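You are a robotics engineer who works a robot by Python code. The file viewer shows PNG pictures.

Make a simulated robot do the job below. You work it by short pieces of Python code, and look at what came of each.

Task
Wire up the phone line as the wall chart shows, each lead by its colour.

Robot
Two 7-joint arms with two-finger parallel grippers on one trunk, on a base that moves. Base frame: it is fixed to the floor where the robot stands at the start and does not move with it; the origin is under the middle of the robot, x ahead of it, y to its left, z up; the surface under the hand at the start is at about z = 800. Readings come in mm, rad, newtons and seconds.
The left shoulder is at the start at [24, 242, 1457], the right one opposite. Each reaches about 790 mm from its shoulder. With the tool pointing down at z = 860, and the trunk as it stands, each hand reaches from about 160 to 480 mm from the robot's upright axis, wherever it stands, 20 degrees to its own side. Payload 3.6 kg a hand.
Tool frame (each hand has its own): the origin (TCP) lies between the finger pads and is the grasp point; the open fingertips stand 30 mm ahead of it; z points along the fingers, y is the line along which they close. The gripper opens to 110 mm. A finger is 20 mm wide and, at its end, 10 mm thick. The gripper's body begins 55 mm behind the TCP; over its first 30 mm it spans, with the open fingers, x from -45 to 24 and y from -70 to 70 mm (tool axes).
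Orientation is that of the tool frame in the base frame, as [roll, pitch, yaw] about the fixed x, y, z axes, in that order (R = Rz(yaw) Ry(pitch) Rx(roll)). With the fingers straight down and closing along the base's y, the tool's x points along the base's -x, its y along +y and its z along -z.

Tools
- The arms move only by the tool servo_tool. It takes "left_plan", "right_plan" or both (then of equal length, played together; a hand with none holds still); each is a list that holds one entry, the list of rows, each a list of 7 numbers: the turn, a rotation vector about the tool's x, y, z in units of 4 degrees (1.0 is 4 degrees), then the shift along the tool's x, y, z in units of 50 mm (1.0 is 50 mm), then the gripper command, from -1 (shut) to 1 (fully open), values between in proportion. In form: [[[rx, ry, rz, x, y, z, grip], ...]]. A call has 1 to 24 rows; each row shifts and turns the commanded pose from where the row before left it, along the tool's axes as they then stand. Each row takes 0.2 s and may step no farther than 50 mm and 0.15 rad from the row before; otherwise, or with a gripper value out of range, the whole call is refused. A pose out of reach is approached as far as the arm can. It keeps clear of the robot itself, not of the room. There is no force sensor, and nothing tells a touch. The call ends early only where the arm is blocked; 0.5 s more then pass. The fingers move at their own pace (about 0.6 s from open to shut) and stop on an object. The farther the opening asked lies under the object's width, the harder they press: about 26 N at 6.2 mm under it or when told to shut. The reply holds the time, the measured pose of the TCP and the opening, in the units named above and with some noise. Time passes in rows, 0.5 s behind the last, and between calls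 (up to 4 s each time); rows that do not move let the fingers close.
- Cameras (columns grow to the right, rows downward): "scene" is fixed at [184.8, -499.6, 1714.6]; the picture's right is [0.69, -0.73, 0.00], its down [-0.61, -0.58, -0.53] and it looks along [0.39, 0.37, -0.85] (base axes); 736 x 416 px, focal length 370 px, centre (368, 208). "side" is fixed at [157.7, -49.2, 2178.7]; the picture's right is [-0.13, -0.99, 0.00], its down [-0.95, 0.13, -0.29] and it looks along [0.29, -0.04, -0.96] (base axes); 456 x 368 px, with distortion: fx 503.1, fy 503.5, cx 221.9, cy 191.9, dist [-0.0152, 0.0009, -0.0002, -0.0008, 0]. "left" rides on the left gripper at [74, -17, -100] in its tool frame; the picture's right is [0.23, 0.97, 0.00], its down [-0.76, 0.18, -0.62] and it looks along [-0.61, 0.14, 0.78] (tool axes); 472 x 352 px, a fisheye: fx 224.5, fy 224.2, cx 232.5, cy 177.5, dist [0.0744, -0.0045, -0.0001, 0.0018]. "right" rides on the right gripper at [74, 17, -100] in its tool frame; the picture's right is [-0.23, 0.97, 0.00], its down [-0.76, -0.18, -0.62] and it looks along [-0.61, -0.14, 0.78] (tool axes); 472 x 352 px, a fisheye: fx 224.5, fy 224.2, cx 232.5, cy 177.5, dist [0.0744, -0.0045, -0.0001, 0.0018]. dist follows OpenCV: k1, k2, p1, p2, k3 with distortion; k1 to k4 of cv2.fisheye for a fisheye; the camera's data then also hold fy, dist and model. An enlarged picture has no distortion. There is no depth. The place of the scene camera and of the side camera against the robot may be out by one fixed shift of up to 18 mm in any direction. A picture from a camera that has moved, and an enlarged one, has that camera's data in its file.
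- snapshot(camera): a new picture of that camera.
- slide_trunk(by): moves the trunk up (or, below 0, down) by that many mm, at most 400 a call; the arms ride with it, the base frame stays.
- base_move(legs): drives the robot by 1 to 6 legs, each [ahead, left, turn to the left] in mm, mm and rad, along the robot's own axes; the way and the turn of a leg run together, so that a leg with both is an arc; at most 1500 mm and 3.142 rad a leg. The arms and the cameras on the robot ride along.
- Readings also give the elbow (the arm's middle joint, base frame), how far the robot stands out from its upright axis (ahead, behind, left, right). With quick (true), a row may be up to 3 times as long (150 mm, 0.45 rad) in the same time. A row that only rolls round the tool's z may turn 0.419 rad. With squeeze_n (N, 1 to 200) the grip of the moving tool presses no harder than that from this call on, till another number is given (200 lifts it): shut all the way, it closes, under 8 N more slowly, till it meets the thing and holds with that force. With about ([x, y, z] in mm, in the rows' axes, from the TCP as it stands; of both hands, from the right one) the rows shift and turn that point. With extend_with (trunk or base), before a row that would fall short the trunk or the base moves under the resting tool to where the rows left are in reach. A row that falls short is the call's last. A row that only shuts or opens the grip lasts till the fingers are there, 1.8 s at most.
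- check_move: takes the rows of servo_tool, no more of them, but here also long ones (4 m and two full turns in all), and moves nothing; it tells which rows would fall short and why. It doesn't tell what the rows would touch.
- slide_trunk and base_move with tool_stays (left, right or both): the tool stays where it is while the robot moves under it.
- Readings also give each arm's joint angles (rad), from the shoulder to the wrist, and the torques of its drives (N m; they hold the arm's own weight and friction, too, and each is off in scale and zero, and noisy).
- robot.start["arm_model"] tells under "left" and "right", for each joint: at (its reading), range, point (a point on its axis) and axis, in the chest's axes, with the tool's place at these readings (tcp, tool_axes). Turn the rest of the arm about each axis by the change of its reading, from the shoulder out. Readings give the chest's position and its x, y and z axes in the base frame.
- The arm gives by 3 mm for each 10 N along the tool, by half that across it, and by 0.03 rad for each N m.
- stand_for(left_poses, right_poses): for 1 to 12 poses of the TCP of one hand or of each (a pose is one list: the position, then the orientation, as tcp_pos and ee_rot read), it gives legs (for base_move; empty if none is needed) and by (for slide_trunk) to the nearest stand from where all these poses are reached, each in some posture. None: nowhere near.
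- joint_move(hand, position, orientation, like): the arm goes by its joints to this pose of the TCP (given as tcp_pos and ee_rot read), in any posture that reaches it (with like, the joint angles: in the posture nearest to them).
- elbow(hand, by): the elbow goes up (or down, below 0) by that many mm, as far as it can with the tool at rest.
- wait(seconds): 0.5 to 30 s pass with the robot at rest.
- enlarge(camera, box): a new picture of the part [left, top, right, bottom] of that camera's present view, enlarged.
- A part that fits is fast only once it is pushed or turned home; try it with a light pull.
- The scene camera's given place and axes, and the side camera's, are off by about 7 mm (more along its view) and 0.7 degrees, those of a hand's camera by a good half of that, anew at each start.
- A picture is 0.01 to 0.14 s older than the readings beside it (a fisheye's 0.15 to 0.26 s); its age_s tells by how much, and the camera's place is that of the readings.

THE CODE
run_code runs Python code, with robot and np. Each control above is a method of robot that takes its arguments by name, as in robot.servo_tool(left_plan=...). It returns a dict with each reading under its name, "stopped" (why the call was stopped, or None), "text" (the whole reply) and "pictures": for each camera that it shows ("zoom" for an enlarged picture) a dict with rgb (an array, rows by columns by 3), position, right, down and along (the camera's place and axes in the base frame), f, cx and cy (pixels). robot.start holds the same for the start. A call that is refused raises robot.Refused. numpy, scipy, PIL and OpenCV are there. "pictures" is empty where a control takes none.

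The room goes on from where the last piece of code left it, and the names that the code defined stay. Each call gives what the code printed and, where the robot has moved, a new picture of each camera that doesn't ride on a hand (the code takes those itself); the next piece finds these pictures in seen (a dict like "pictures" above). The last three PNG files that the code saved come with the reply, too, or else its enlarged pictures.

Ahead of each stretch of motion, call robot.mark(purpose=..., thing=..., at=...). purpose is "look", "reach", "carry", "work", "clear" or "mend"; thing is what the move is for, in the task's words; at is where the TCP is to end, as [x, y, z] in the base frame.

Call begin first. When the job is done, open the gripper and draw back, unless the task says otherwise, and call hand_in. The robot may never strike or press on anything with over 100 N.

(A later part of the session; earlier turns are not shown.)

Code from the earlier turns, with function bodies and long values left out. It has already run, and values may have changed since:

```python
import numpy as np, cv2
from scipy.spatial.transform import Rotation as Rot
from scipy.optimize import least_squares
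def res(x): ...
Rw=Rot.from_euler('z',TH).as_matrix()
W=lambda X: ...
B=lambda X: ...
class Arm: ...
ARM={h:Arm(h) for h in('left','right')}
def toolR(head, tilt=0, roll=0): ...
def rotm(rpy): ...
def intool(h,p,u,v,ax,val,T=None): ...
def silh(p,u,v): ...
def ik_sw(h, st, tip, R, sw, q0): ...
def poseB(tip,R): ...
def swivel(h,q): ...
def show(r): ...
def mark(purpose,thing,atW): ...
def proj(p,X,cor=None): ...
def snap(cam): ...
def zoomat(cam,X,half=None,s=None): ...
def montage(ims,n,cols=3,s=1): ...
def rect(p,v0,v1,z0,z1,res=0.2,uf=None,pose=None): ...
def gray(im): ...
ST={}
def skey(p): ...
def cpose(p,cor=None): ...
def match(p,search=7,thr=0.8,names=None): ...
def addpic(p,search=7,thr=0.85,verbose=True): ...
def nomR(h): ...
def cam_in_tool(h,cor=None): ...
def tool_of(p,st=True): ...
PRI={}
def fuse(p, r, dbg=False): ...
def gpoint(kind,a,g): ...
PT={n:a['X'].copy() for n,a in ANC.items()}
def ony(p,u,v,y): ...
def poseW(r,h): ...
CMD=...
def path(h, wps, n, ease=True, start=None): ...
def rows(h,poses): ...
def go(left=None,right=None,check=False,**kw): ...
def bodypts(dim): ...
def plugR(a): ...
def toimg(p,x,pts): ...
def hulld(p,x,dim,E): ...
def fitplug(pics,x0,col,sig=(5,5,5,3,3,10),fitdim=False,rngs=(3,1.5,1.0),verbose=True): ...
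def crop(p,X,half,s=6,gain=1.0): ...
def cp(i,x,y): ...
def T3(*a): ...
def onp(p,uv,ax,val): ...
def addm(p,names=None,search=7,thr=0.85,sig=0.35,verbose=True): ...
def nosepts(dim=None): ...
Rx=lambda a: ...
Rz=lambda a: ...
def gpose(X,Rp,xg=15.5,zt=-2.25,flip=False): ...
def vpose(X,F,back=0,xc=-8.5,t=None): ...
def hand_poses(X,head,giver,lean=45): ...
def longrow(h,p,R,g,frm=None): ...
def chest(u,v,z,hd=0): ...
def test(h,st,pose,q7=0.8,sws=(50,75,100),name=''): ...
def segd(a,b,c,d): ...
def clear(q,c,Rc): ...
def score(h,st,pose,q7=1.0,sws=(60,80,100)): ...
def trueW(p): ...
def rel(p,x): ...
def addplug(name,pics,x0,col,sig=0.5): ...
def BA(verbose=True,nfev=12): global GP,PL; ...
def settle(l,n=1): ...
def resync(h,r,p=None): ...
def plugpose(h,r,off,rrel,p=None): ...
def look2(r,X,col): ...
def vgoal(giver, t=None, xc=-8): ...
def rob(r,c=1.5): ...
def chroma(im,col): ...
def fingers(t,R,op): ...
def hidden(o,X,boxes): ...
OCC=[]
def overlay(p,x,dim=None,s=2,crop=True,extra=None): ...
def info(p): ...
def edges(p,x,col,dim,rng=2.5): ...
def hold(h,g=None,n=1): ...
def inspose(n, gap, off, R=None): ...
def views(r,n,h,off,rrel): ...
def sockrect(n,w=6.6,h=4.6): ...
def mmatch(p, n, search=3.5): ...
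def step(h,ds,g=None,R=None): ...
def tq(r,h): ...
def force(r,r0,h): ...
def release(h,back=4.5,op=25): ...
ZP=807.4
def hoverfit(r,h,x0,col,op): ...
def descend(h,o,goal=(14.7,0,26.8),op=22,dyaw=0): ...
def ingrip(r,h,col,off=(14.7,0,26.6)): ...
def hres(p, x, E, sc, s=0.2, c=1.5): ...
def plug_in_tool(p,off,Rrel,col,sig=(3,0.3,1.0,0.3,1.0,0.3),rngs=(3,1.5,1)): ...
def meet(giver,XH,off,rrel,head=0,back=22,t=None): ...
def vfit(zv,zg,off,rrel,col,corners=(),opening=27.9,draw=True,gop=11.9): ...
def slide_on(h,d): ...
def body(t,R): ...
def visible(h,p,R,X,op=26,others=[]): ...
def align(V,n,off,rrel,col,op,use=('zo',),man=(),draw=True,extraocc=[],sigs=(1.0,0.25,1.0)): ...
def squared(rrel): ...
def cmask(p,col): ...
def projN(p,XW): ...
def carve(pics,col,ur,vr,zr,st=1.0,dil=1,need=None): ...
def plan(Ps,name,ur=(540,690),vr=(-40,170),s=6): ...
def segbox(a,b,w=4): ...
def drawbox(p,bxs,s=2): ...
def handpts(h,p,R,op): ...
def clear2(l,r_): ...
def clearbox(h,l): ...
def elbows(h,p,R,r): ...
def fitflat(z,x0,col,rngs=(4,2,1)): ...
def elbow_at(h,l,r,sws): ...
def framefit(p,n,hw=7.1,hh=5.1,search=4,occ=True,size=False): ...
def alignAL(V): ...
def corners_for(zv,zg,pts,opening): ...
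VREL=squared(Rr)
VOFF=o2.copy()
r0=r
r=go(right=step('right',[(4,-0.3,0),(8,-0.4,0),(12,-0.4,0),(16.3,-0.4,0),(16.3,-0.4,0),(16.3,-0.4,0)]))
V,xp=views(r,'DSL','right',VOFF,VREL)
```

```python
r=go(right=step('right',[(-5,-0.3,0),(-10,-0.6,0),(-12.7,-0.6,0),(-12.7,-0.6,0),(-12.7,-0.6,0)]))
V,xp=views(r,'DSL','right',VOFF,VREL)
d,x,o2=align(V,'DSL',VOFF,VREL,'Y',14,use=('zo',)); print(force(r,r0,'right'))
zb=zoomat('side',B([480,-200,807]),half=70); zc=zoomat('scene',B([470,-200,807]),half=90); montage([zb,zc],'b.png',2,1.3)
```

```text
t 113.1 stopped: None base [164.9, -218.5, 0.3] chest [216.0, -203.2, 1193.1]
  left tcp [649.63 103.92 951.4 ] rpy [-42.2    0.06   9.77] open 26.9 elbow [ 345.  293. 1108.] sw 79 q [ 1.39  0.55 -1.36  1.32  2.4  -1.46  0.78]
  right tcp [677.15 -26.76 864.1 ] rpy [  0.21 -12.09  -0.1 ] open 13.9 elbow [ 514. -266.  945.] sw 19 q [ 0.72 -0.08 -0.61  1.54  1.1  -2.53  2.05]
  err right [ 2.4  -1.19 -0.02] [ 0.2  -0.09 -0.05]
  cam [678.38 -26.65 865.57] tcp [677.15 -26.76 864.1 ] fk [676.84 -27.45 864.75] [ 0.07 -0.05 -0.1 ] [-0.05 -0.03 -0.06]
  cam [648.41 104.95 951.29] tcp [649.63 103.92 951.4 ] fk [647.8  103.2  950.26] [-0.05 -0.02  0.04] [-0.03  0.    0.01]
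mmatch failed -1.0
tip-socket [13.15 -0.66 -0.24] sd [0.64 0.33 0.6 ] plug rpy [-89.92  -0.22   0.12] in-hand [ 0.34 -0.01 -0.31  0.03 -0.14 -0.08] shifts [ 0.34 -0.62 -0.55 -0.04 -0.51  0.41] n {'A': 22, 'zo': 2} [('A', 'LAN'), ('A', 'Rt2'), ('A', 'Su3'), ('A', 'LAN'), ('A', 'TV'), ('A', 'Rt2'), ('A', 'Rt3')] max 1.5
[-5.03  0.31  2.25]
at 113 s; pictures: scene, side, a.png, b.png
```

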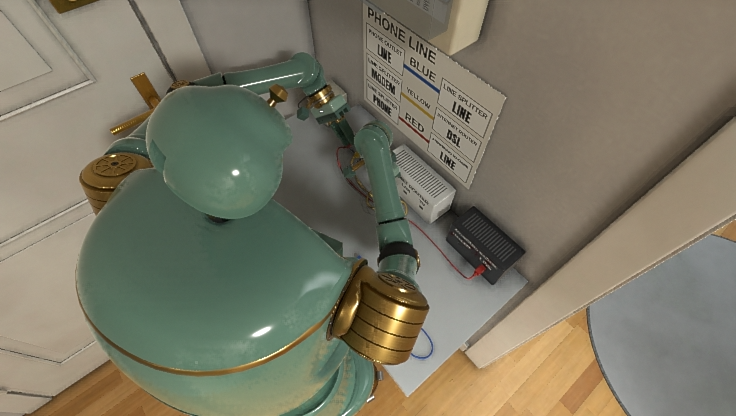

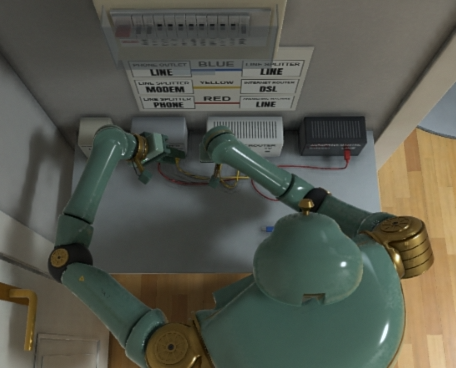

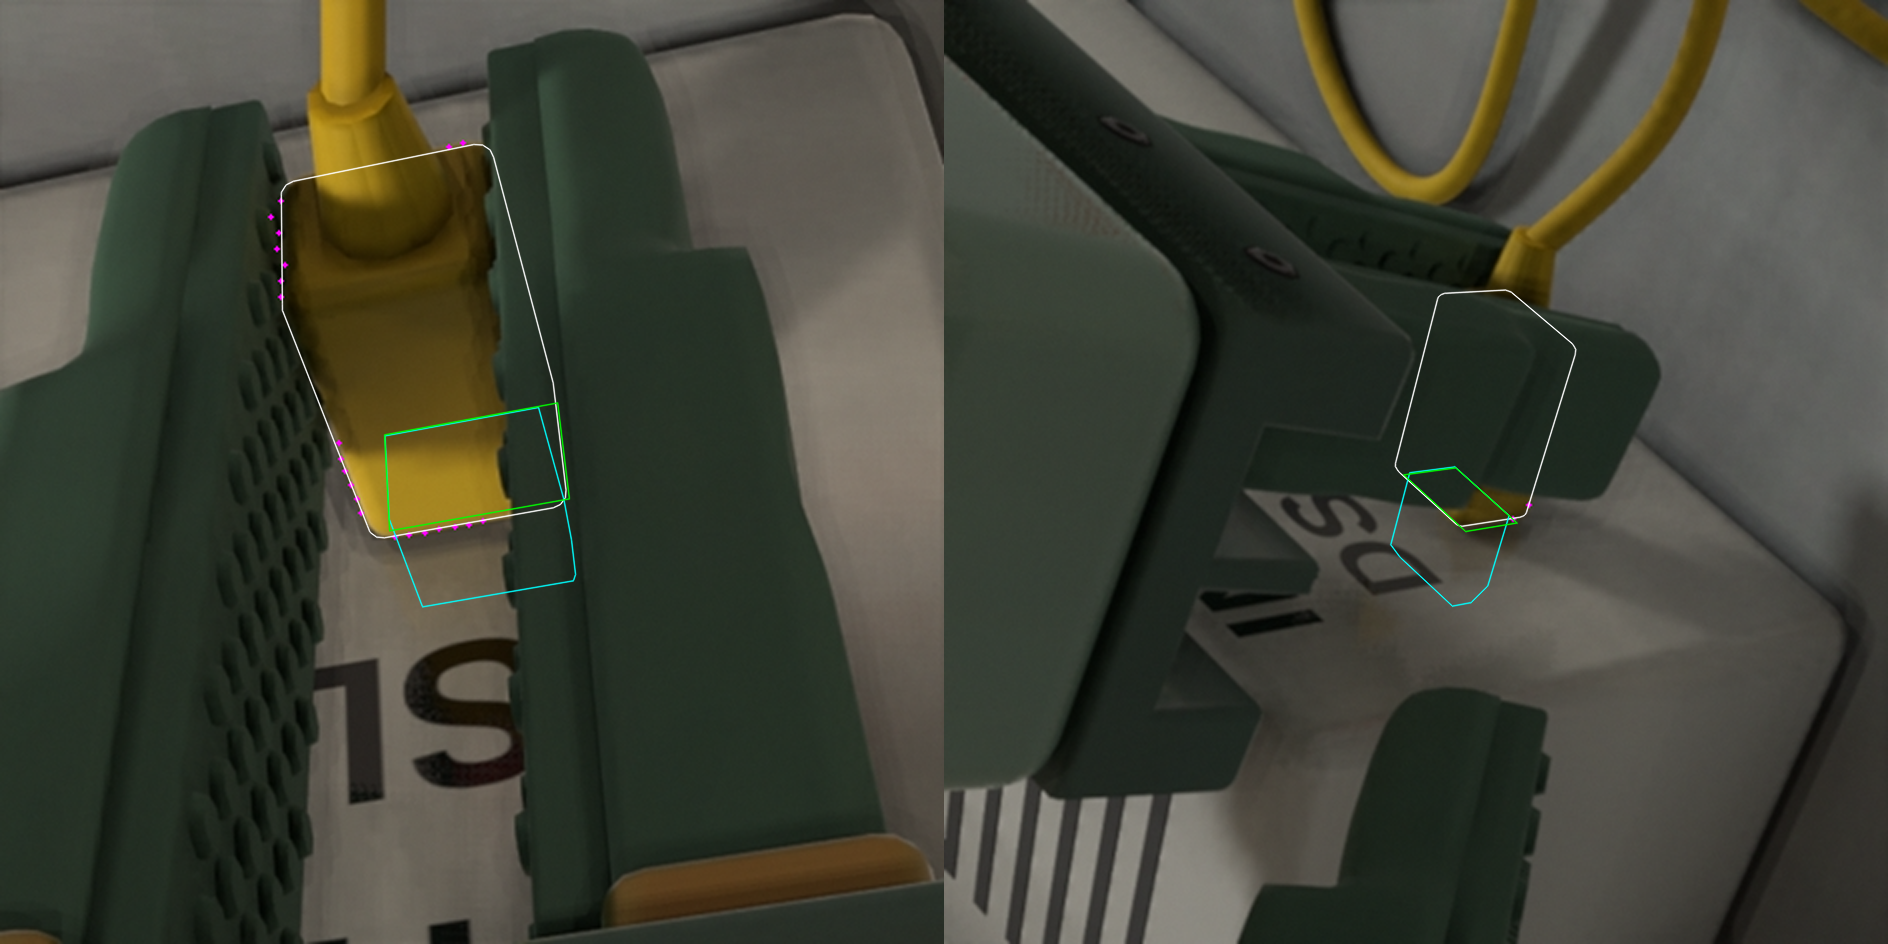

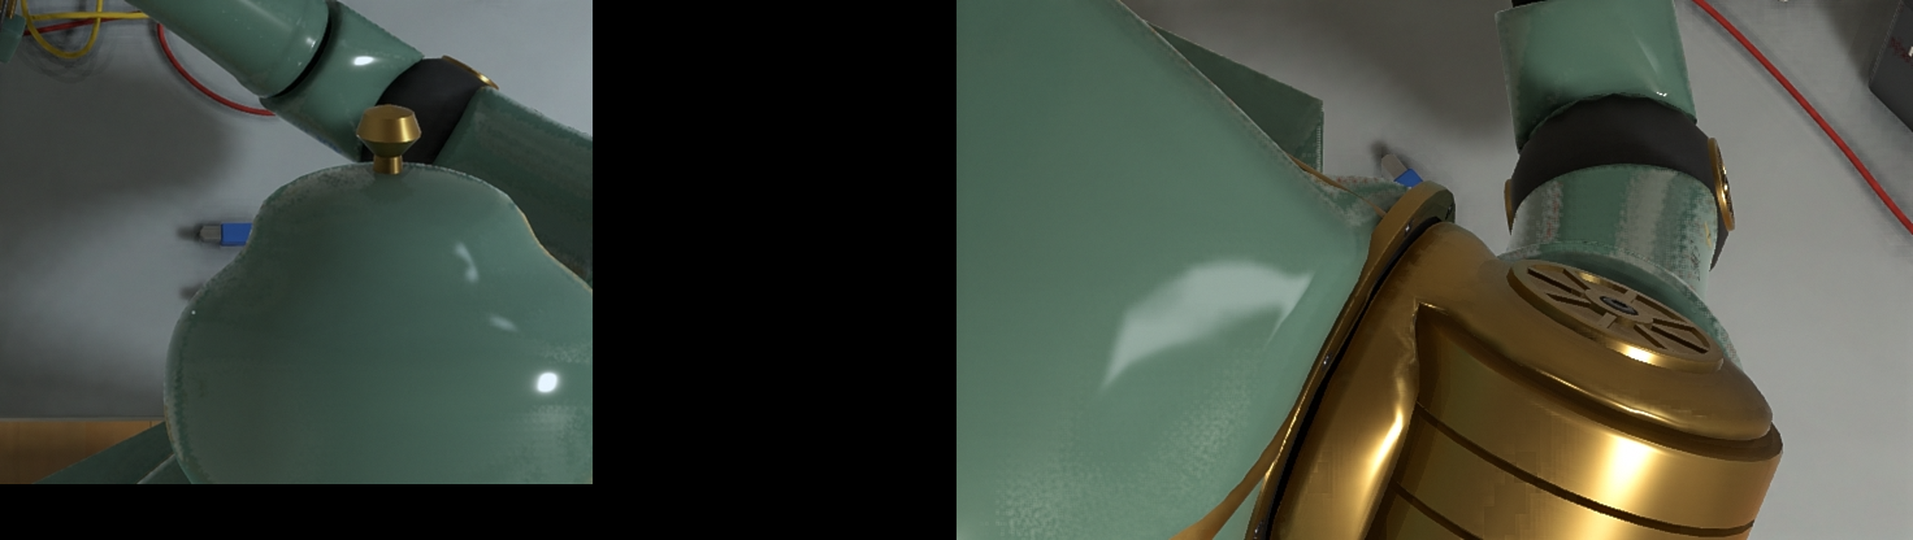

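```python
for nm in('Bf','Bn'):
    g=gpose(np.r_[PT[nm][:2],ZP],Rz(90),xg=14.7,zt=-3.5); print(nm,g[0]); elbows('right',g[0],g[1],r)
rel_=release('right',back=3.0); p1=rel_[-1][0]; R1=rel_[-1][1]; up=p1-R1[:,2]*42
g=gpose(np.r_[PT['Bf'][:2],ZP],Rz(90),xg=14.7,zt=-3.5); hov=g[0]+[0,0,30]
rp=path('right',[(np.array([590,-75,925.]),Rz(40)@toolR(0,4),24),(hov,g[1],24)],13,start=(up,R1,25))
a=rel_+[(p1-R1[:,2]*16,R1,25),(up,R1,25)]
go(right=a+rp+[(g[0],g[1],22)],check=True);
```

```text
Bf [ 486.48 -148.6   833.9 ]
(38, array([ 501., -415.,  913.]), array([ 0.48,  0.36, -1.01,  2.24,  1.81, -2.83,  1.38]))
(46, array([ 530., -419.,  930.]), array([ 0.59,  0.42, -1.11,  2.24,  1.73, -2.63,  1.31]))
(56, array([ 567., -419.,  958.]), array([ 0.75,  0.48, -1.28,  2.24,  1.67, -2.39,  1.27]))
(68, array([ 602., -412.,  994.]), array([ 0.95,  0.51, -1.47,  2.24,  1.62, -2.16,  1.25]))
(83, array([ 638., -394., 1047.]), array([ 1.2 ,  0.51, -1.72,  2.24,  1.57, -1.88,  1.24]))
Bn [ 446.55 -149.06  833.9 ]
(-29, array([ 227., -306.,  918.]), array([-0.26, -0.37, -0.53,  2.29,  0.63, -2.76,  0.19]))
(40, array([ 503., -410.,  913.]), array([ 0.51,  0.36, -1.16,  2.29,  1.8 , -2.82,  1.53]))
(48, array([ 535., -409.,  932.]), array([ 0.63,  0.4 , -1.27,  2.29,  1.71, -2.61,  1.46]))
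(54, array([ 555., -406.,  946.]), array([ 0.72,  0.42, -1.36,  2.29,  1.68, -2.48,  1.44]))
(60, array([ 578., -401.,  966.]), array([ 0.84,  0.44, -1.46,  2.29,  1.64, -2.34,  1.42]))
(73, array([ 615., -384., 1009.]), array([ 1.06,  0.44, -1.66,  2.29,  1.59, -2.08,  1.41]))
(86, array([ 641., -361., 1054.]), array([ 1.26,  0.41, -1.85,  2.29,  1.54, -1.85,  1.41]))
every row is in reach
at 113 s; pictures: scene, side
```

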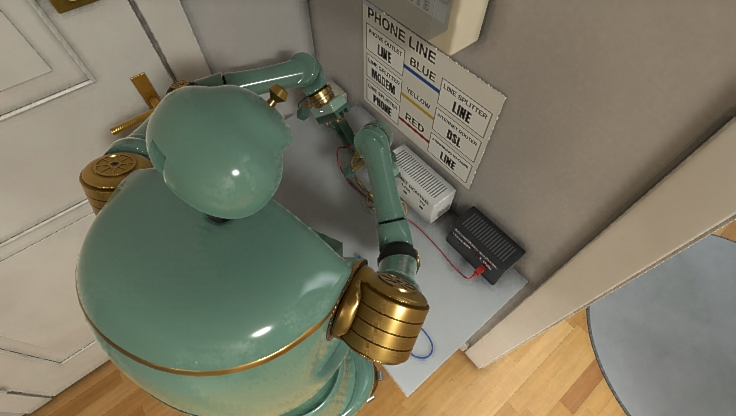

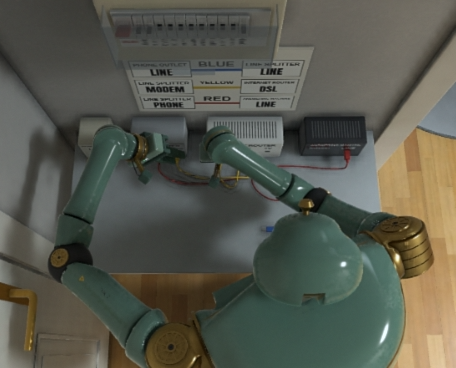

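```python
mark('clear','yellow lead plug in router DSL',up)
r=go(right=a)
mark('reach','blue lead first plug',hov)
r=go(right=settle(rp,1))
S=snap('right'); fuse(S,r,True); ST[skey(S)]=PRI[skey(S)]; z=zoomat('right',B(PT['Bf']),half=45,s=S); OCC[:]=fingers(*trueW(S),24)
x=fitflat(z,np.r_[PT['Bf'][:2],ZP,0,0,90],'B'); o,Rr=rel(S,x); dyaw=np.degrees(np.arctan2(Rr[1,0],-Rr[0,0])); print(o,dyaw)
montage([overlay(z,x,crop=False),cv2.resize(S['rgb'],None,fx=2,fy=2)],'a.png',2)
```

```text
t 114.8 stopped: None base [164.6, -218.6, 0.3] chest [214.7, -202.8, 1193.7]
  left tcp [647.48 104.14 949.8 ] rpy [-42.2   -0.06   9.77] open 26.9 elbow [ 345.  293. 1108.] sw 79 q [ 1.39  0.55 -1.36  1.32  2.4  -1.46  0.78]
  right tcp [665.25 -23.84 905.8 ] rpy [  0.09 -12.09  -0.1 ] open 24.7 elbow [ 478. -226.  946.] sw 5 q [ 0.68 -0.26 -0.44  1.61  1.14 -2.88  2.15]
  err right [-3.77  1.74  0.6 ] [ 0.09 -0.09 -0.08]
t 115.2 stopped: None base [164.6, -218.6, 0.3] chest [214.8, -203.0, 1193.7]
  left tcp [647.6  103.95 950.1 ] rpy [-42.2   -0.06   9.77] open 26.9 elbow [ 345.  293. 1108.] sw 79 q [ 1.39  0.55 -1.36  1.32  2.4  -1.46  0.78]
  right tcp [666.34 -25.2  906.5 ] rpy [ -0.09 -11.97   0.42] open 24.7 elbow [ 473. -224.  946.] sw 4 q [ 0.67 -0.27 -0.43  1.61  1.13 -2.88  2.13]
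  err right [179.87 123.4   42.6 ] [  9.36  -9.43 -89.23]
  cam [664.56 -25.84 907.39] tcp [666.34 -25.2  906.5 ] fk [664.89 -25.37 906.58] [-0.13 -0.04 -0.08] [-0.05  0.05 -0.02]
flat [ 485.3  -163.38  807.4     0.      0.     93.64] 4
[ 197.9  -136.43   59.94] 93.1272425108755
at 115 s; pictures: scene, side, a.png
```

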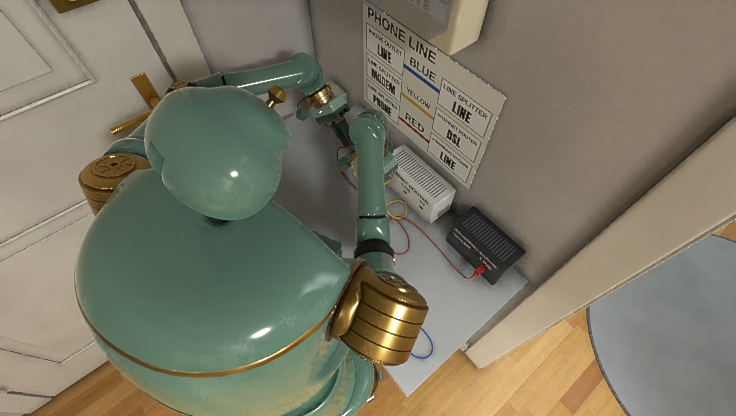

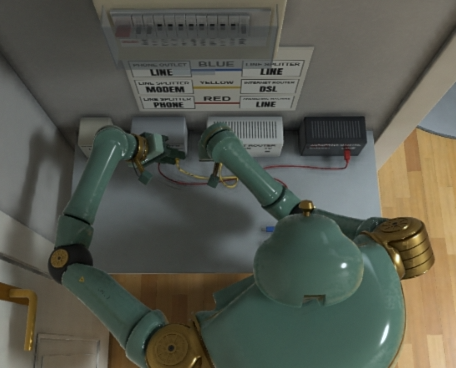

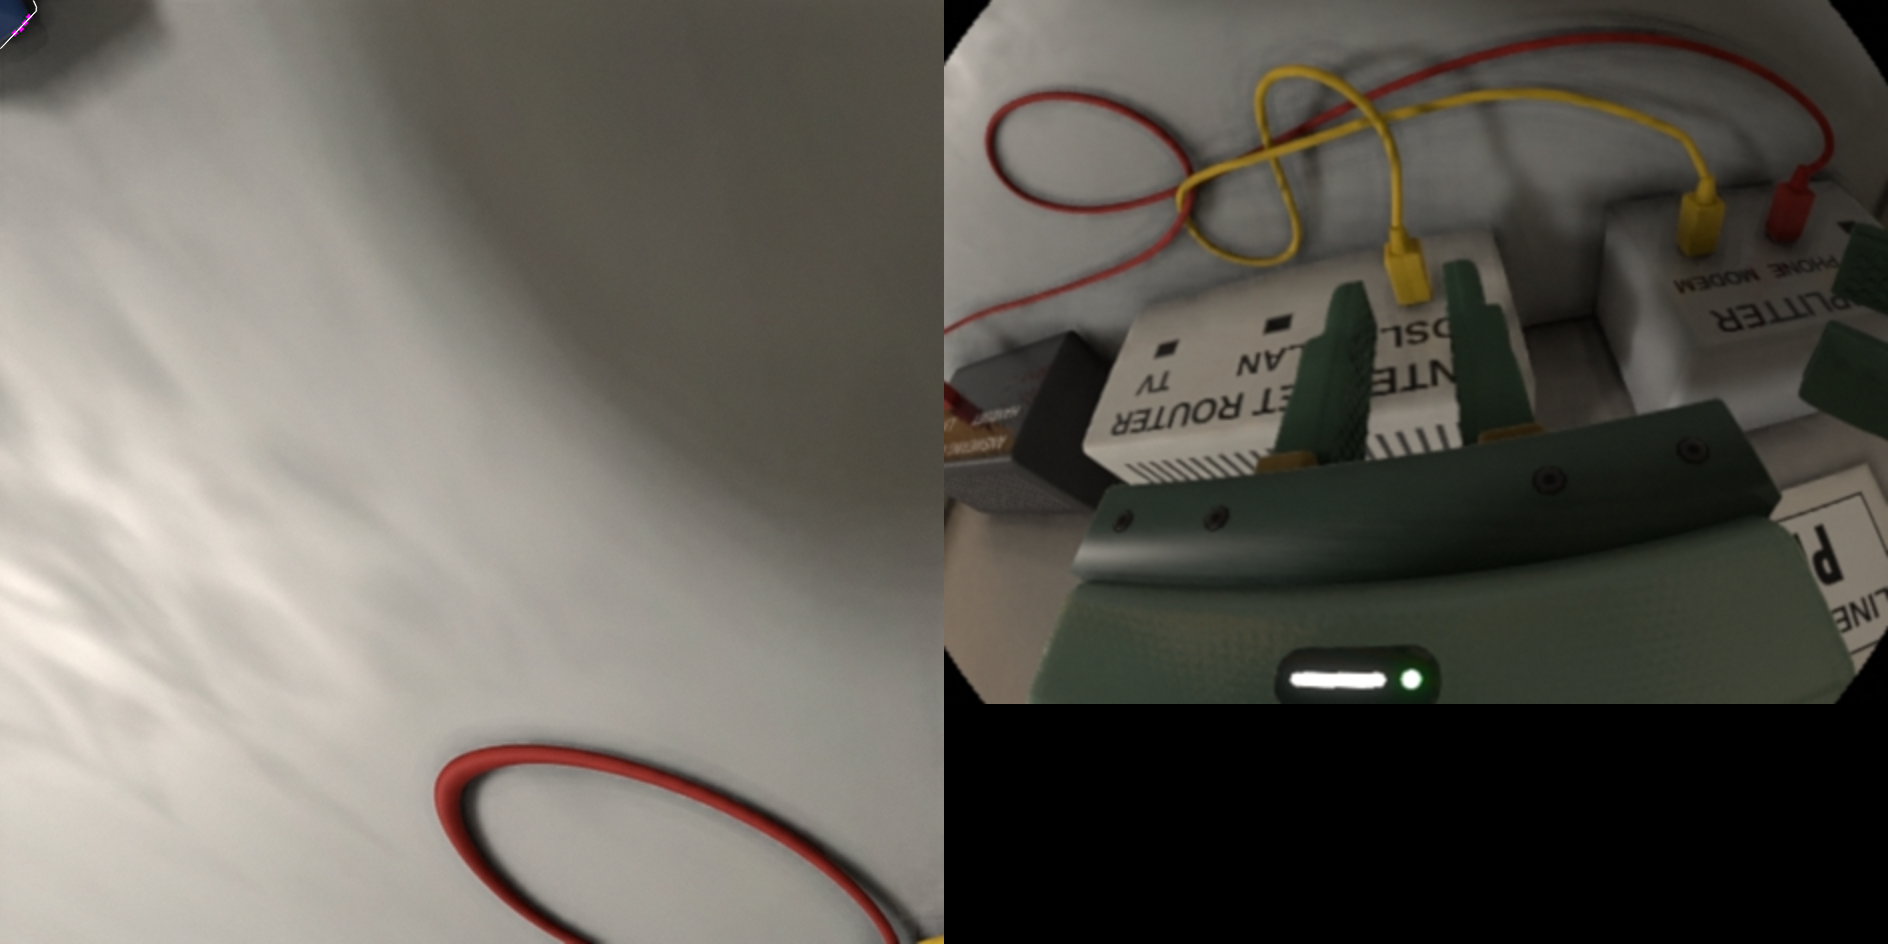

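```python
print(r['text'])
resync('right',r); print(CMD['right'])
elbows('right',CMD['right'][0],CMD['right'][1],r)
rp=path('right',[(np.array([590,-75,925.]),Rz(40)@toolR(0,4),24),(hov,g[1],24)],13)
elbow_at('right',rp[::2],r,(25,35,45,55))
```

```text
clock: 115.2
left_tcp_pos: [655.7, 15.9, 950.1]
left_ee_rot: [-2.405, 0.001, -3.106]
left_opening: 26.9
left_joint angles: [1.391, 0.546, -1.358, 1.325, 2.395, -1.456, 0.778]
left_joint torques: [16.32, -0.77, 6.32, 1.46, 0.3, 0.12, 0.05]
left_elbow: [381.3, 244.2, 1108.1]
right_tcp_pos: [656.9, -114.6, 906.5]
right_ee_rot: [-3.14, 0.209, 3.014]
right_opening: 24.7
right_joint angles: [0.668, -0.267, -0.426, 1.614, 1.126, -2.88, 2.135]
right_joint torques: [11.36, -5.98, -1.58, 5.27, -0.23, 0.17, 0.06]
right_elbow: [438.6, -285.7, 945.9]
right hand out of reach, approached as far as the arm can: row 1 (row 1: the arm would meet the robot's body; short by 9.0 mm and 0.07 rad)
right joints allow a turn about the tool's z of: [0.0, -5.061]
trunk travel left (down, up): [-308.0, 455.0]
robot x, y, heading: [164.6, -218.6, 0.3]
stands out: [631.0, 314.0, 452.0, 307.0]
chest position: [214.8, -203.0, 1193.7]
chest axes: [[0.9468, 0.2891, -0.1417], [-0.292, 0.9564, -0.0001], [0.1355, 0.0415, 0.9899]]
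[array([666.34, -25.2 , 906.5 ]), array([[-0.98, -0.01,  0.21],
       [-0.01,  1.  , -0.  ],
       [-0.21, -0.  , -0.98]]), np.float64(24.0)]
(-5, array([ 452., -207.,  950.]), array([ 0.63, -0.37, -0.32,  1.61,  0.84, -2.75,  1.88]))
(1, array([ 468., -219.,  948.]), array([ 0.65, -0.3 , -0.39,  1.61,  1.02, -2.83,  2.04]))
(29, array([ 545., -272.,  965.]), array([ 0.83, -0.01, -0.72,  1.61,  1.52, -2.81,  2.43]))
(35, array([ 562., -282.,  976.]), array([ 0.89,  0.04, -0.8 ,  1.61,  1.56, -2.72,  2.44]))
(46, array([ 589., -296.,  998.]), array([ 0.99,  0.13, -0.95,  1.61,  1.6 , -2.55,  2.44]))
(69, array([ 634., -313., 1059.]), array([ 1.24,  0.25, -1.29,  1.61,  1.67, -2.18,  2.41]))
25 ['534,-269,957!', '530,-291,946!', '524,-315,934!', '512,-341,921!', '491,-369,907!', '465,-396,897!', '450,-412,893!']
35 ['561,-285,973!', '560,-304,964!', '556,-326,955!', '548,-349,944!', '532,-373,930!', '510,-398,917!', '495,-412,911!']
45 ['586,-299,993!', '586,-316,986!', '583,-332,979!', '578,-350,969!', '565,-371,956!', '547,-392,941!', '535,-407,933!']
55 ['609,-309,1017!', '610,-327,1013!', '609,-344,1007!', '604,-359,999!', '595,-376,985!', '580,-396,970!', '570,-409,962!']
at 115 s; pictures: none, as the robot has not moved
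```

```python
def qpose(h,q,r):
    Rc=np.array(r['chest axes']).T; c=np.array(r['chest position']); x,R,ps,_=ARM[h].fk(q,True); return W(c+Rc@x),Rw.T@Rc@R,W(c+Rc@ps[3])
def qsolve(h,p,R,sw,r,q=None):
    Rc=np.array(r['chest axes']).T; c=np.array(r['chest position']); A=ARM[h]; pc=Rc.T@(B(p)-c); Rt=Rc.T@Rw@R
    def f(q):
        x,Rq=A.fk(q); return np.r_[(x-pc)/300,cv2.Rodrigues(Rt@Rq.T)[0].ravel(),np.radians(swivel(h,q)-sw)]
    return least_squares(f,np.array(r[h+'_joint angles']) if q is None else q).x
q0=np.array(r['right_joint angles']); tgt=hov+[0,0,25]; q1=qsolve('right',tgt,g[1],60,r,np.array([0.75,0.48,-1.28,2.24,1.67,-2.39,1.27])); print(q1)
for f in np.linspace(0,1,9):
    p_,R_,e_=qpose('right',q0+(q1-q0)*f,r); print(p_.round(),Rot.from_matrix(R_@np.diag([-1.,1,-1])).as_euler('xyz',degrees=True).round(),e_.round(),clearbox('right',[(p_,R_,24)]),clear2([CMD['left']],[(p_,R_,24)]))
rp2=path('right',[(np.array([635,-45,920.]),Rx(16)@Rz(12)@toolR(0,8),24),(np.array([555,-100,915.]),Rx(14)@Rz(55)@toolR(0),24),(hov,g[1],24)],15)
elbow_at('right',rp2[::2],r,(15,30,45))
go(right=rp2,check=True);
```

```text
[ 0.9   0.46 -1.26  2.33  1.99 -2.56  1.53]
[665. -25. 907.] [ -0. -12.   0.] [ 476. -226.  947.] [21.9] [41.]
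[661. -20. 924.] [  2. -16.  10.] [ 495. -245.  946.] [20.2] [51.]
[649. -17. 935.] [  2. -19.  21.] [ 513. -264.  946.] [28.7] [53.]
[629. -19. 939.] [ -0. -20.  33.] [ 531. -285.  949.] [45.8] [57.]
[605. -27. 936.] [ -2. -20.  45.] [ 547. -307.  953.] [68.1] [82.]
[577. -44. 928.] [ -4. -17.  58.] [ 561. -329.  959.] [95.5] [118.]
[547. -70. 915.] [ -5. -12.  69.] [ 574. -352.  966.] [125.8] [153.]
[ 517. -105.  901.] [-4. -6. 80.] [ 586. -376.  975.] [147.] [180.]
[ 486. -149.  889.] [-0. -0. 90.] [ 595. -400.  986.] [168.8] [211.]
15 ['505,-257,944!', '496,-297,923', '486,-311,914', '474,-327,905!', '459,-348,896!', '439,-369,888!', '415,-391,883!', '401,-403,881!']
30 ['547,-285,961!', '541,-331,942!', '534,-346,934!', '525,-358,927!', '516,-369,921!', '504,-384,913!', '485,-403,905!', '473,-413,901!']
45 ['586,-307,990!', '584,-357,975!', '578,-374,968!', '572,-386,962!', '565,-396,956!', '557,-397,949!', '544,-403,939!', '535,-407,933!']
right hand would fall short: row 1 (row 1: the arm would meet the robot's body; short by 4.0 mm and 0.035 rad; another posture of the arm reaches the last pose; with extend_with the robot looks for a place from which the rows are in reach)
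at 115 s; pictures: scene, side
```

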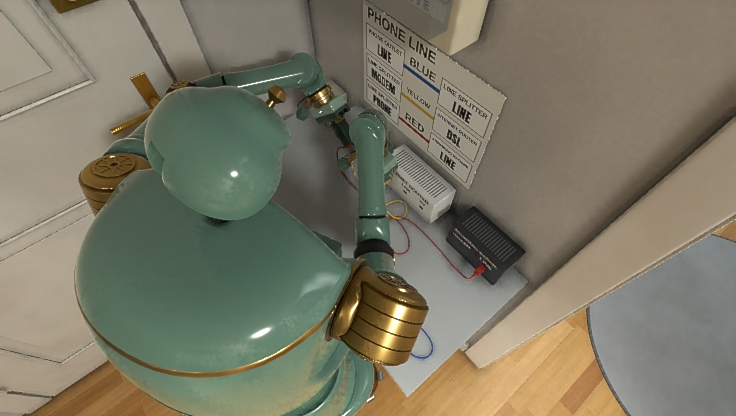

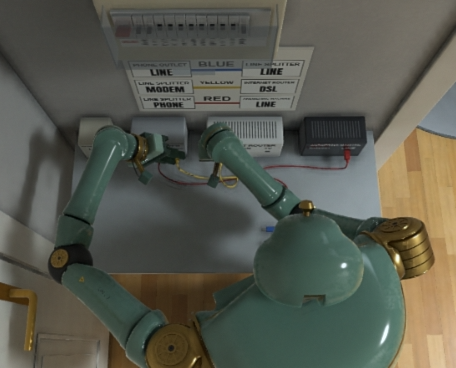

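```python
tgt=hov+[0,0,12]; q1=qsolve('right',tgt,g[1],60,r,q1)
mark('reach','blue lead first plug',tgt)
r=robot.joint_move(hand='right',position=[float(a) for a in B(tgt)],orientation=[float(a) for a in Rot.from_matrix(Rw@g[1]).as_euler('xyz')],like=[float(a) for a in q1]); show(r); print([l for l in r['text'].split('\n') if ':' not in l[:22]])
CMD['right']=[tgt.copy(),g[1].copy(),24.]
S=snap('right'); fuse(S,r,True); ST[skey(S)]=PRI[skey(S)]; z=zoomat('right',B(PT['Bf']),half=45,s=S); OCC[:]=fingers(*trueW(S),24)
x=fitflat(z,np.r_[PT['Bf'][:2],ZP,0,0,90],'B'); o,Rr=rel(S,x); dyaw=np.degrees(np.arctan2(Rr[1,0],-Rr[0,0])); print(o,dyaw)
montage([overlay(z,x,crop=False),cv2.resize(S['rgb'],None,fx=2,fy=2)],'a.png',2)
```

```text
t 117.2 stopped: None base [164.6, -218.6, 0.3] chest [214.7, -203.0, 1194.1]
  left tcp [647.69 104.06 950.  ] rpy [-42.2   -0.06   9.77] open 26.9 elbow [ 345.  293. 1108.] sw 79 q [ 1.39  0.55 -1.36  1.32  2.39 -1.46  0.78]
  right tcp [ 486.75 -148.18  876.6 ] rpy [-0.21 -0.11 90.27] open 24.7 elbow [ 601. -402.  992.] sw 63 q [ 0.94  0.48 -1.34  2.32  1.86 -2.41  1.43]
['trunk travel left (down, up): [-308.0, 455.0]']
  cam [ 486.6  -148.16  877.64] tcp [ 486.75 -148.18  876.6 ] fk [ 485.05 -148.73  876.65] [-0.01 -0.17  0.14] [-0.05  0.01  0.02]
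flat [ 486.58 -163.73  807.4     0.      0.     90.48] 63
[15.7   0.3  69.69] 0.2745395746915847
at 117 s; pictures: scene, side, a.png
```

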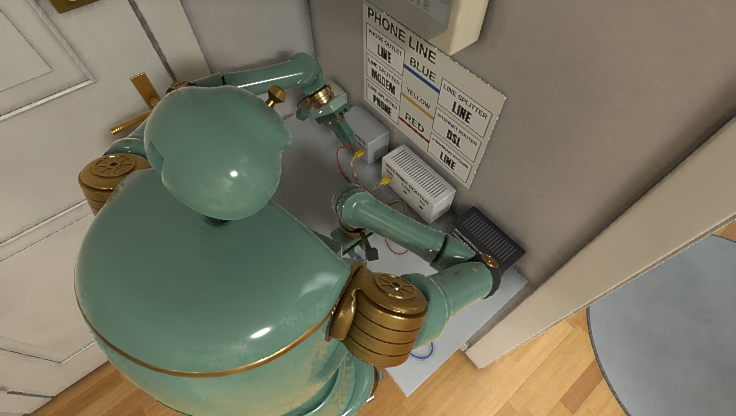

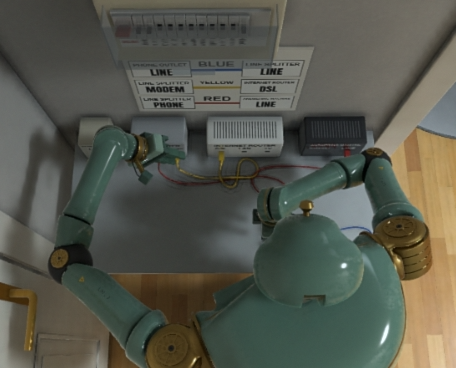

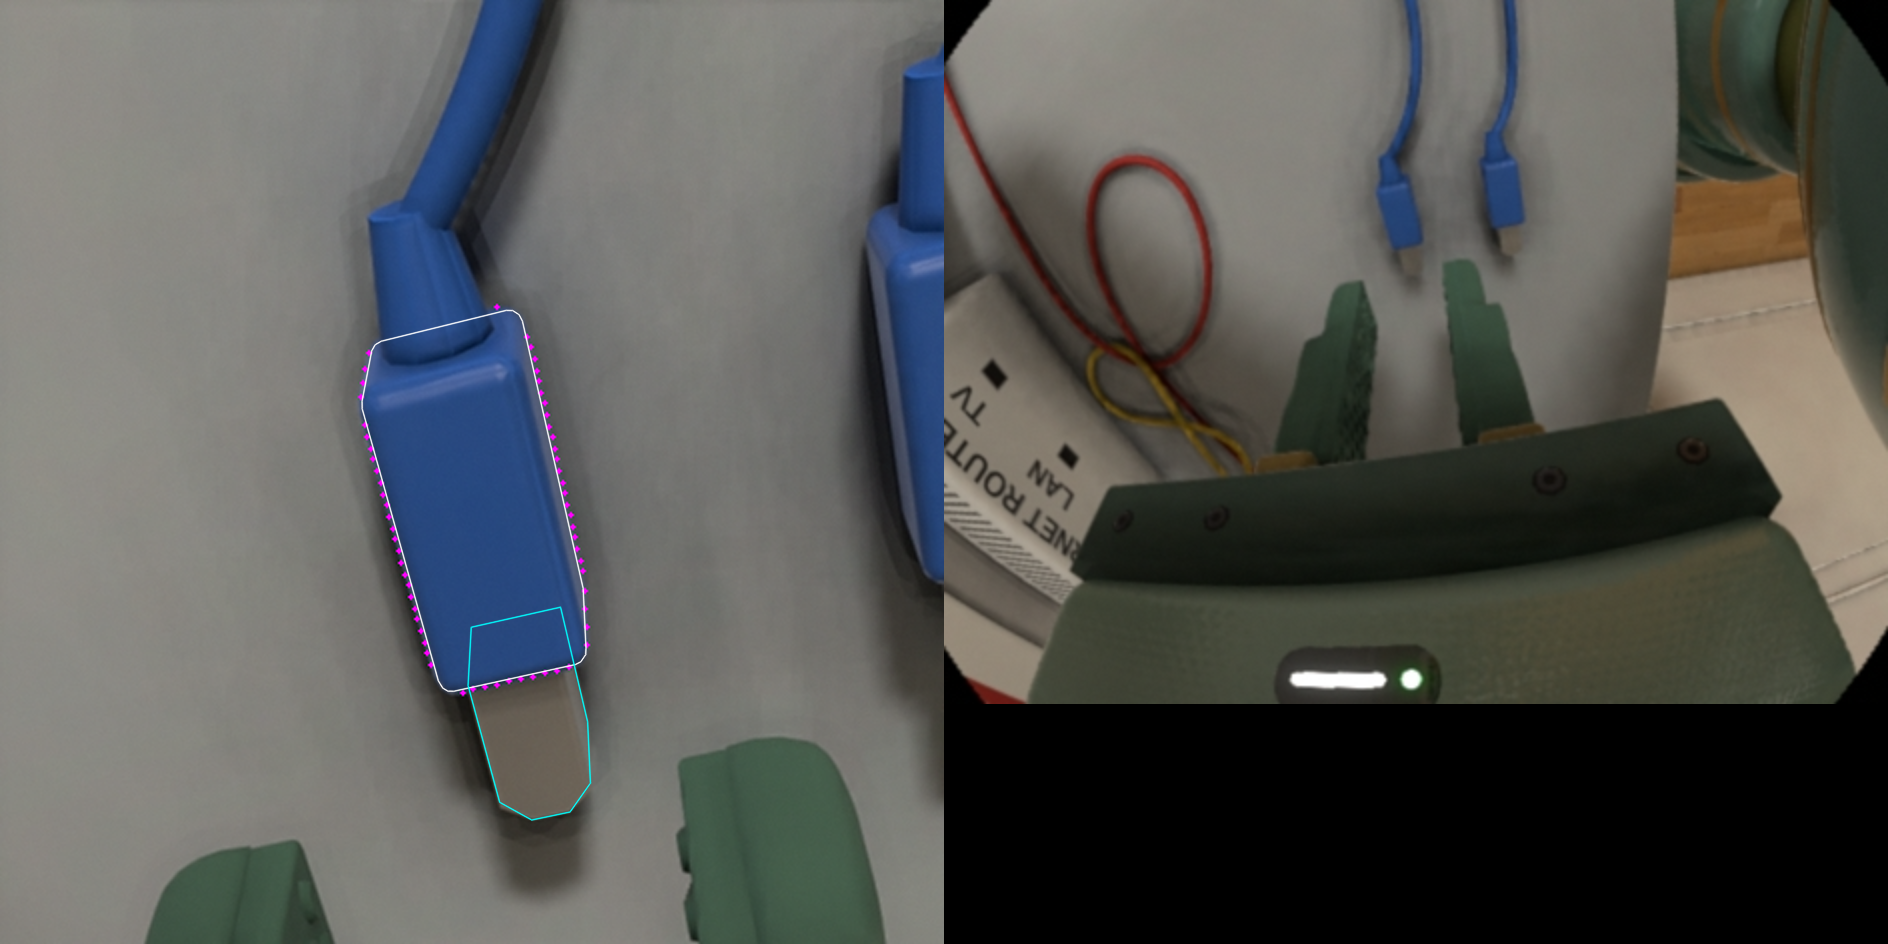

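```python
lp=descend('right',o,dyaw=dyaw); mark('reach','blue lead first plug',lp[-1][0])
r=go(right=lp)
OFF,RREL,im=ingrip(r,'right','B',(14.7,0,26.8)); print(OFF); montage([im],'a.png',2)
XH=np.array([606,-5,900.]); G,Vp,xc=meet('right',XH,OFF,RREL,t=12); print(G[0],Vp[0],xc)
p,R,_=CMD['right']
rp=path('right',[(p+[4,8,32],R,0),(np.array([555,-80,915.]),Rz(48)@Rx(22)@toolR(0),0),(G[0],G[1],0)],17)
lp=hold('left',n=10)+path('left',[(Vp[0],Vp[1],27.5)],8)
rp=settle(rp,3); lp=settle(lp,len(rp)-len(lp))
print(clear2(lp,rp)); elbow_at('right',rp[::3],r,(20,40,60)); go(left=lp,right=rp,check=True);
```

```text
t 118.8 stopped: None base [164.6, -218.6, 0.3] chest [214.7, -203.2, 1194.1]
  left tcp [647.6  103.95 950.  ] rpy [-42.2   -0.06   9.77] open 26.9 elbow [ 345.  293. 1108.] sw 79 q [ 1.39  0.55 -1.36  1.32  2.39 -1.46  0.78]
  right tcp [ 487.01 -148.55  832.5 ] rpy [ 0.09 -0.06 90.16] open 11.7 elbow [ 570. -419.  968.] sw 58 q [ 0.78  0.49 -1.31  2.24  1.65 -2.34  1.24]
  err right [ 0.82  1.06 -0.51] [ 0.06  0.09 -0.12]
in tool [13.31  0.17 26.5 ] rot [-0.08 -0.45  0.29] n 50 med 0.3
[13.31  0.17 26.5 ]
[619.31 -23.86 918.62] [586.14  26.82 931.82] -10.293265380115947
[202. 194. 186. 180. 176. 171. 164. 153. 143. 133. 118.  92.  67.  45.  29.  14.   6.   7.   7.   7.]
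20 ['426,-404,886!', '463,-377,896!', '495,-349,911!', '503,-342,917!', '498,-357,912!', '487,-367,906!', '485,-368,905!']
40 ['514,-405,920!', '540,-381,936!', '558,-377,950!', '561,-388,953!', '555,-403,948!', '545,-413,942!', '544,-414,941!']
60 ['584,-409,976', '602,-399,995', '612,-402,1009', '612,-416,1011', '606,-432,1006', '598,-441,998', '597,-441,997']
every row is in reach
at 119 s; pictures: scene, side, a.png
```

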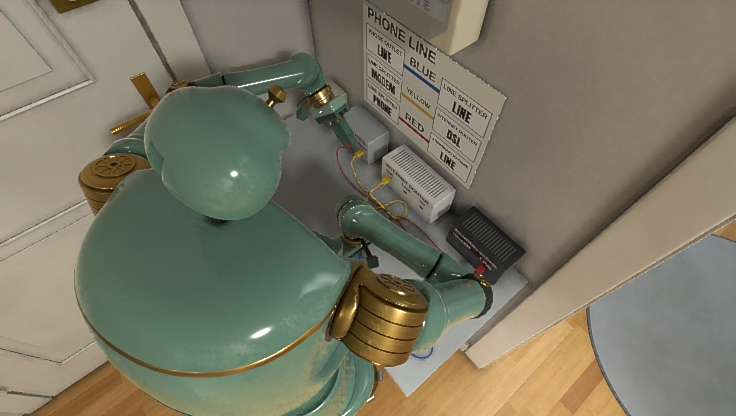

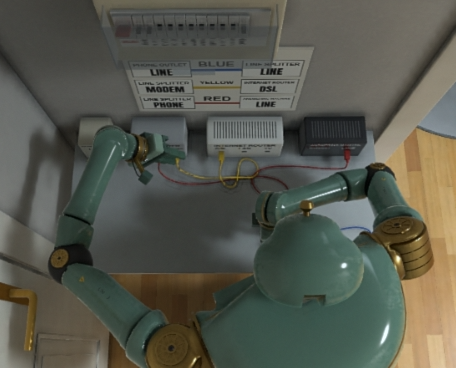

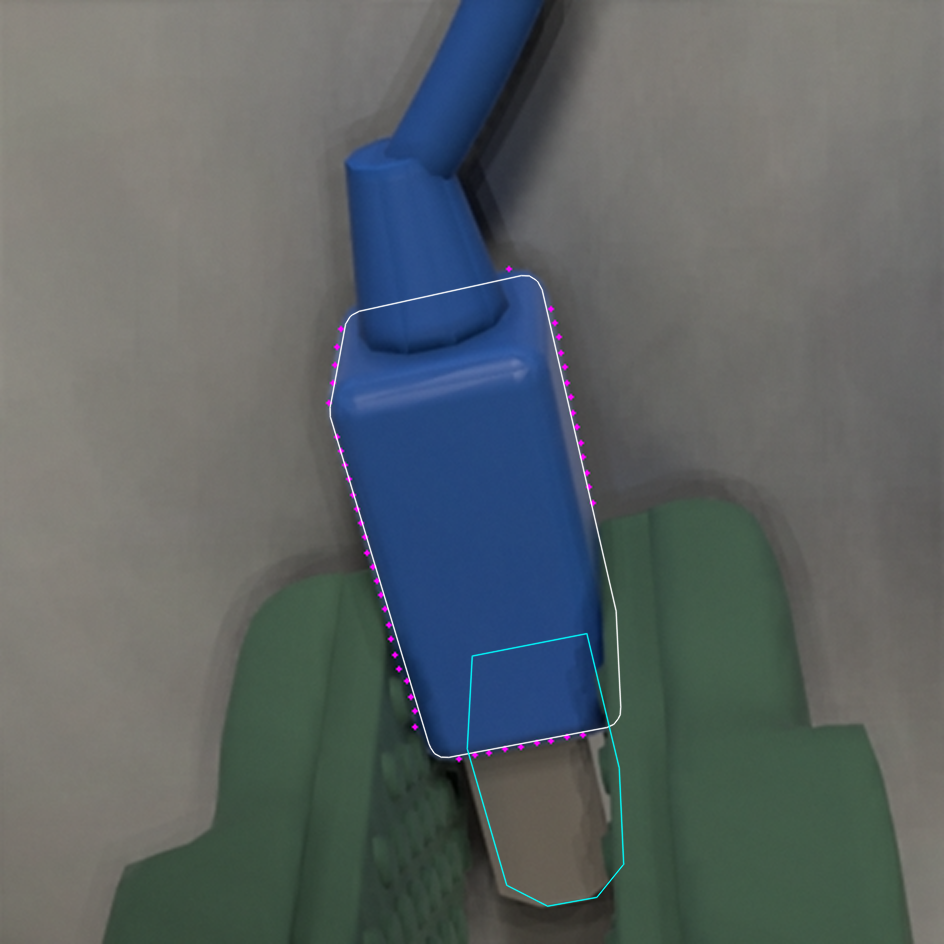

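```python
mark('carry','blue lead first plug to the other hand',G[0])
r=go(left=lp,right=rp)
print([l for l in r['text'].split('\n') if 'short' in l])
X,Rp=plugpose('right',r,OFF,RREL); zl,zr=look2(r,X,'B')
o,Rr=vfit(zl,zr,OFF,RREL,'B',opening=r['left_opening']); og,Rg_=vgoal('right',xc=xc,t=12); print(o,og,o-og,Rot.from_matrix(Rr@Rg_.T).as_rotvec(degrees=True))
```

```text
t 122.9 stopped: None base [164.6, -218.6, 0.3] chest [214.6, -203.2, 1194.1]
  left tcp [584.71  26.08 934.2 ] rpy [-45.76  -8.08   8.51] open 26.9 elbow [ 300.  310. 1080.] sw 79 q [ 1.24  0.67 -1.35  1.79  2.05 -1.11  0.85]
  right tcp [618.55 -24.73 919.7 ] rpy [44.9   0.06 -0.1 ] open 11.6 elbow [ 538. -408.  936.] sw 38 q [ 0.6   0.38 -0.68  2.01  1.29 -1.55  1.8 ]
  err left [-1.44 -0.73  2.38] [-0.18  0.35 -0.06]
  err right [-0.76 -0.87  1.08] [-0.1   0.06 -0.1 ]
[]
  cam [585.21  25.85 933.65] tcp [584.71  26.08 934.2 ] fk [584.13  24.63 934.42] [ 0.04 -0.03  0.  ] [-0.07 -0.04 -0.01]
  cam [618.89 -23.06 919.04] tcp [618.55 -24.73 919.7 ] fk [618.36 -23.96 919.23] [-0.06  0.13 -0.24] [ 0.02  0.1  -0.06]
shift [-0.99 -0.84  2.13 -0.04 -0.21 -0.23] n 40 med 0.27 []
[-10.06   0.21  46.9 ] [-10.07   0.    26.14] [ 0.01  0.21 20.76] [-0.03 -0.15  0.95]
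at 123 s; pictures: scene, side, a.png
```

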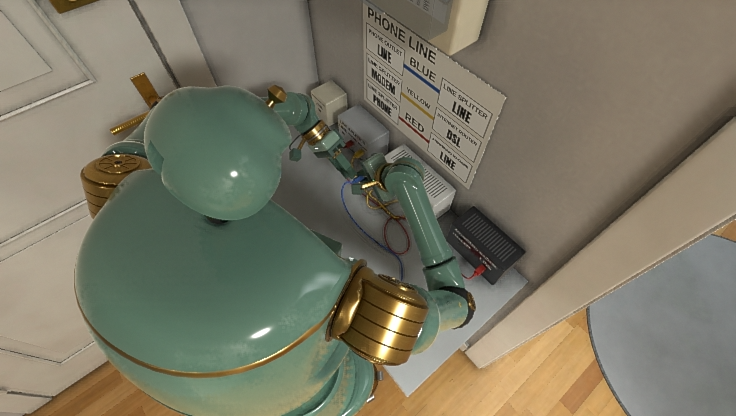

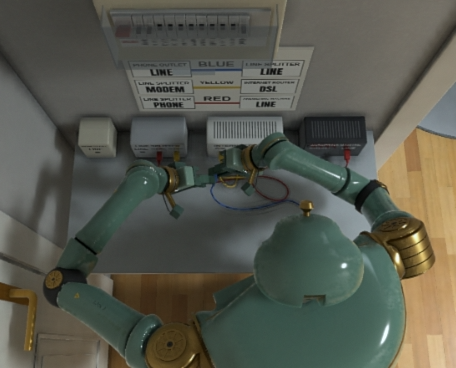

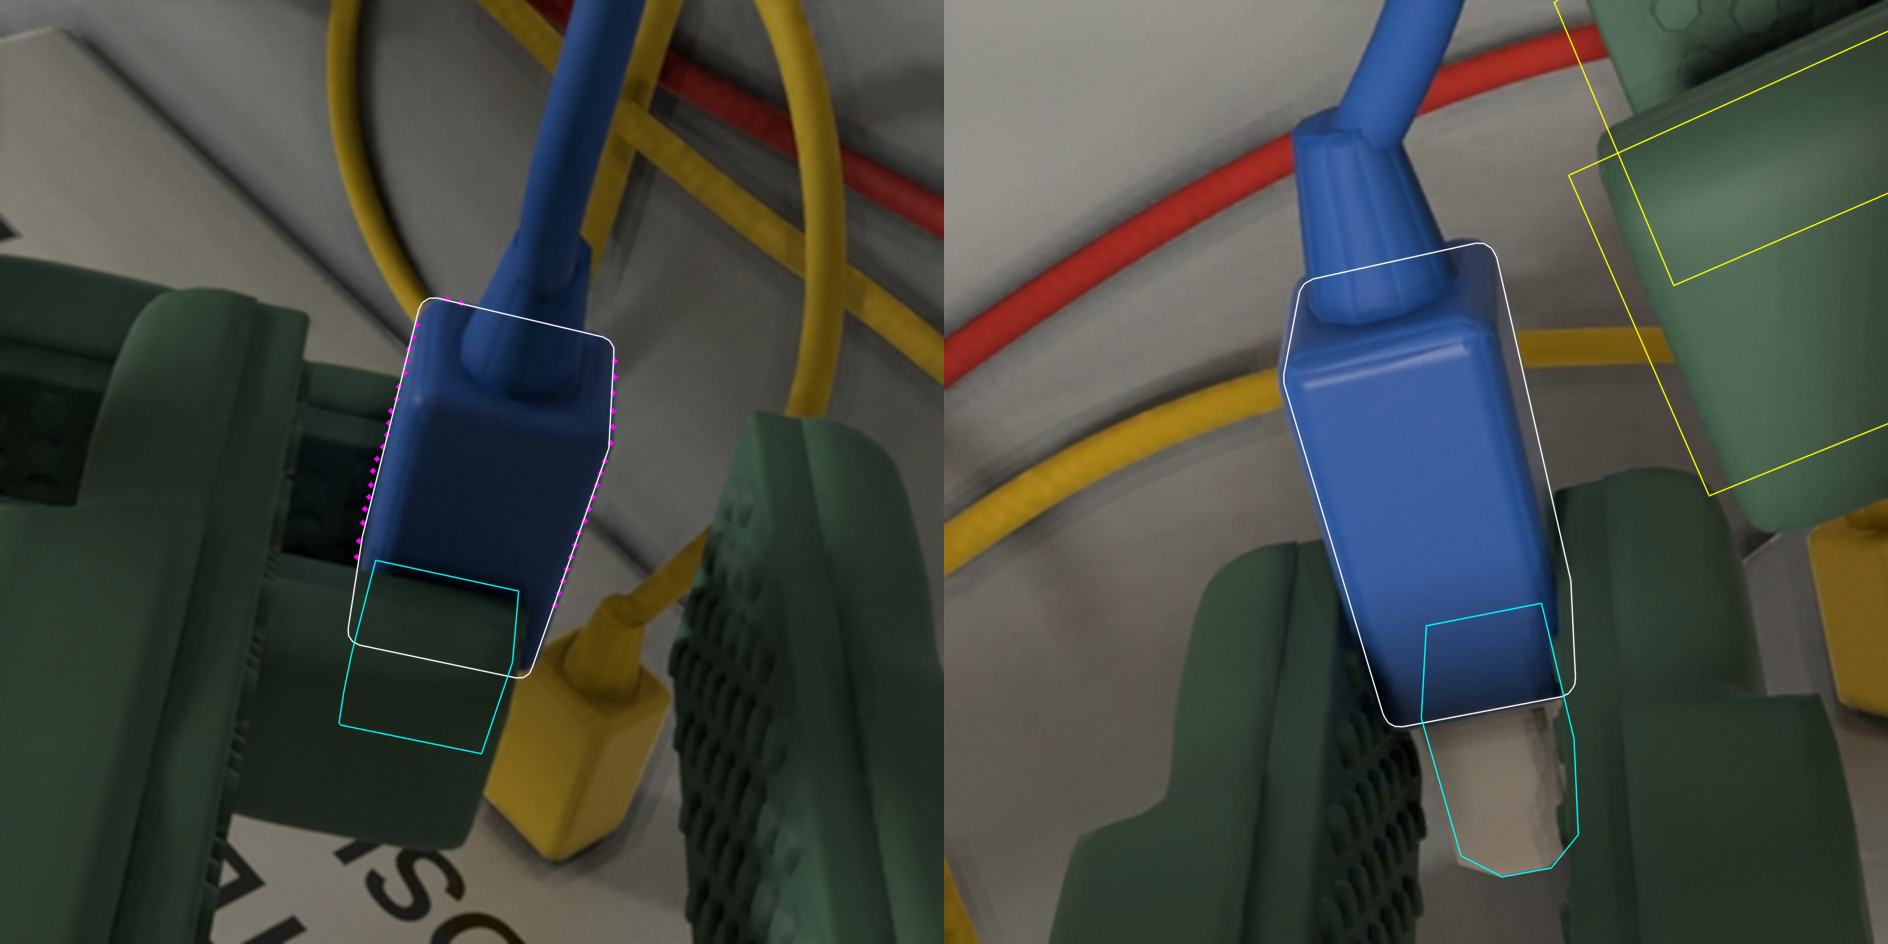

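```python
c1=corners_for(zl,zr,[(1580,-30),(1599,142)],r['left_opening'])[1:]
o,Rr=vfit(zl,zr,OFF,RREL,'B',corners=c1,opening=r['left_opening'],draw=False); d=o-og; print(o,d)
mark('reach','blue lead first plug (from the right hand)',CMD['left'][0]+CMD['left'][1]@d)
lp=slide_on('left',d); r=go(left=settle(lp,1))
X,Rp=plugpose('right',r,OFF,RREL); zl,zr=look2(r,X,'B')
o,Rr=vfit(zl,zr,OFF,RREL,'B',opening=r['left_opening']); print(o,og,o-og,Rot.from_matrix(Rr@Rg_.T).as_rotvec(degrees=True))
```

```text
shift [ 0.37 -1.94  0.74 -0.11 -0.21 -0.23] n 41 med 0.33 [-0.18  0.05]
[-11.04   0.42  48.9 ] [-0.97  0.42 22.76]
t 124.0 stopped: None base [164.6, -218.6, 0.3] chest [214.7, -203.2, 1194.1]
  left tcp [592.02  10.83 917.9 ] rpy [-45.47  -8.25   8.39] open 23.9 elbow [ 313.  297. 1065.] sw 78 q [ 1.22  0.62 -1.37  1.75  2.   -1.08  0.85]
  right tcp [618.56 -24.83 919.7 ] rpy [45.01 -0.    0.13] open 11.6 elbow [ 538. -408.  936.] sw 38 q [ 0.6   0.38 -0.68  2.01  1.29 -1.55  1.8 ]
  err left [ 0.2  -0.69  1.98] [ 0.13  0.23 -0.13]
  cam [591.58  10.64 917.65] tcp [592.02  10.83 917.9 ] fk [591.3   10.15 917.76] [ 0.16 -0.15  0.02] [ 0.03 -0.14  0.04]
  cam [618.96 -23.13 919.02] tcp [618.56 -24.83 919.7 ] fk [618.64 -24.   918.88] [ 0.06  0.05 -0.04] [ 0.    0.14 -0.12]
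shift [-0.5  -1.91  1.44  0.01 -0.29 -0.3 ] n 41 med 0.35 []
[-8.59 -0.76 25.38] [-10.07   0.    26.14] [ 1.48 -0.76 -0.76] [ 0.1  -0.23  0.93]
at 124 s; pictures: scene, side, a.png
```

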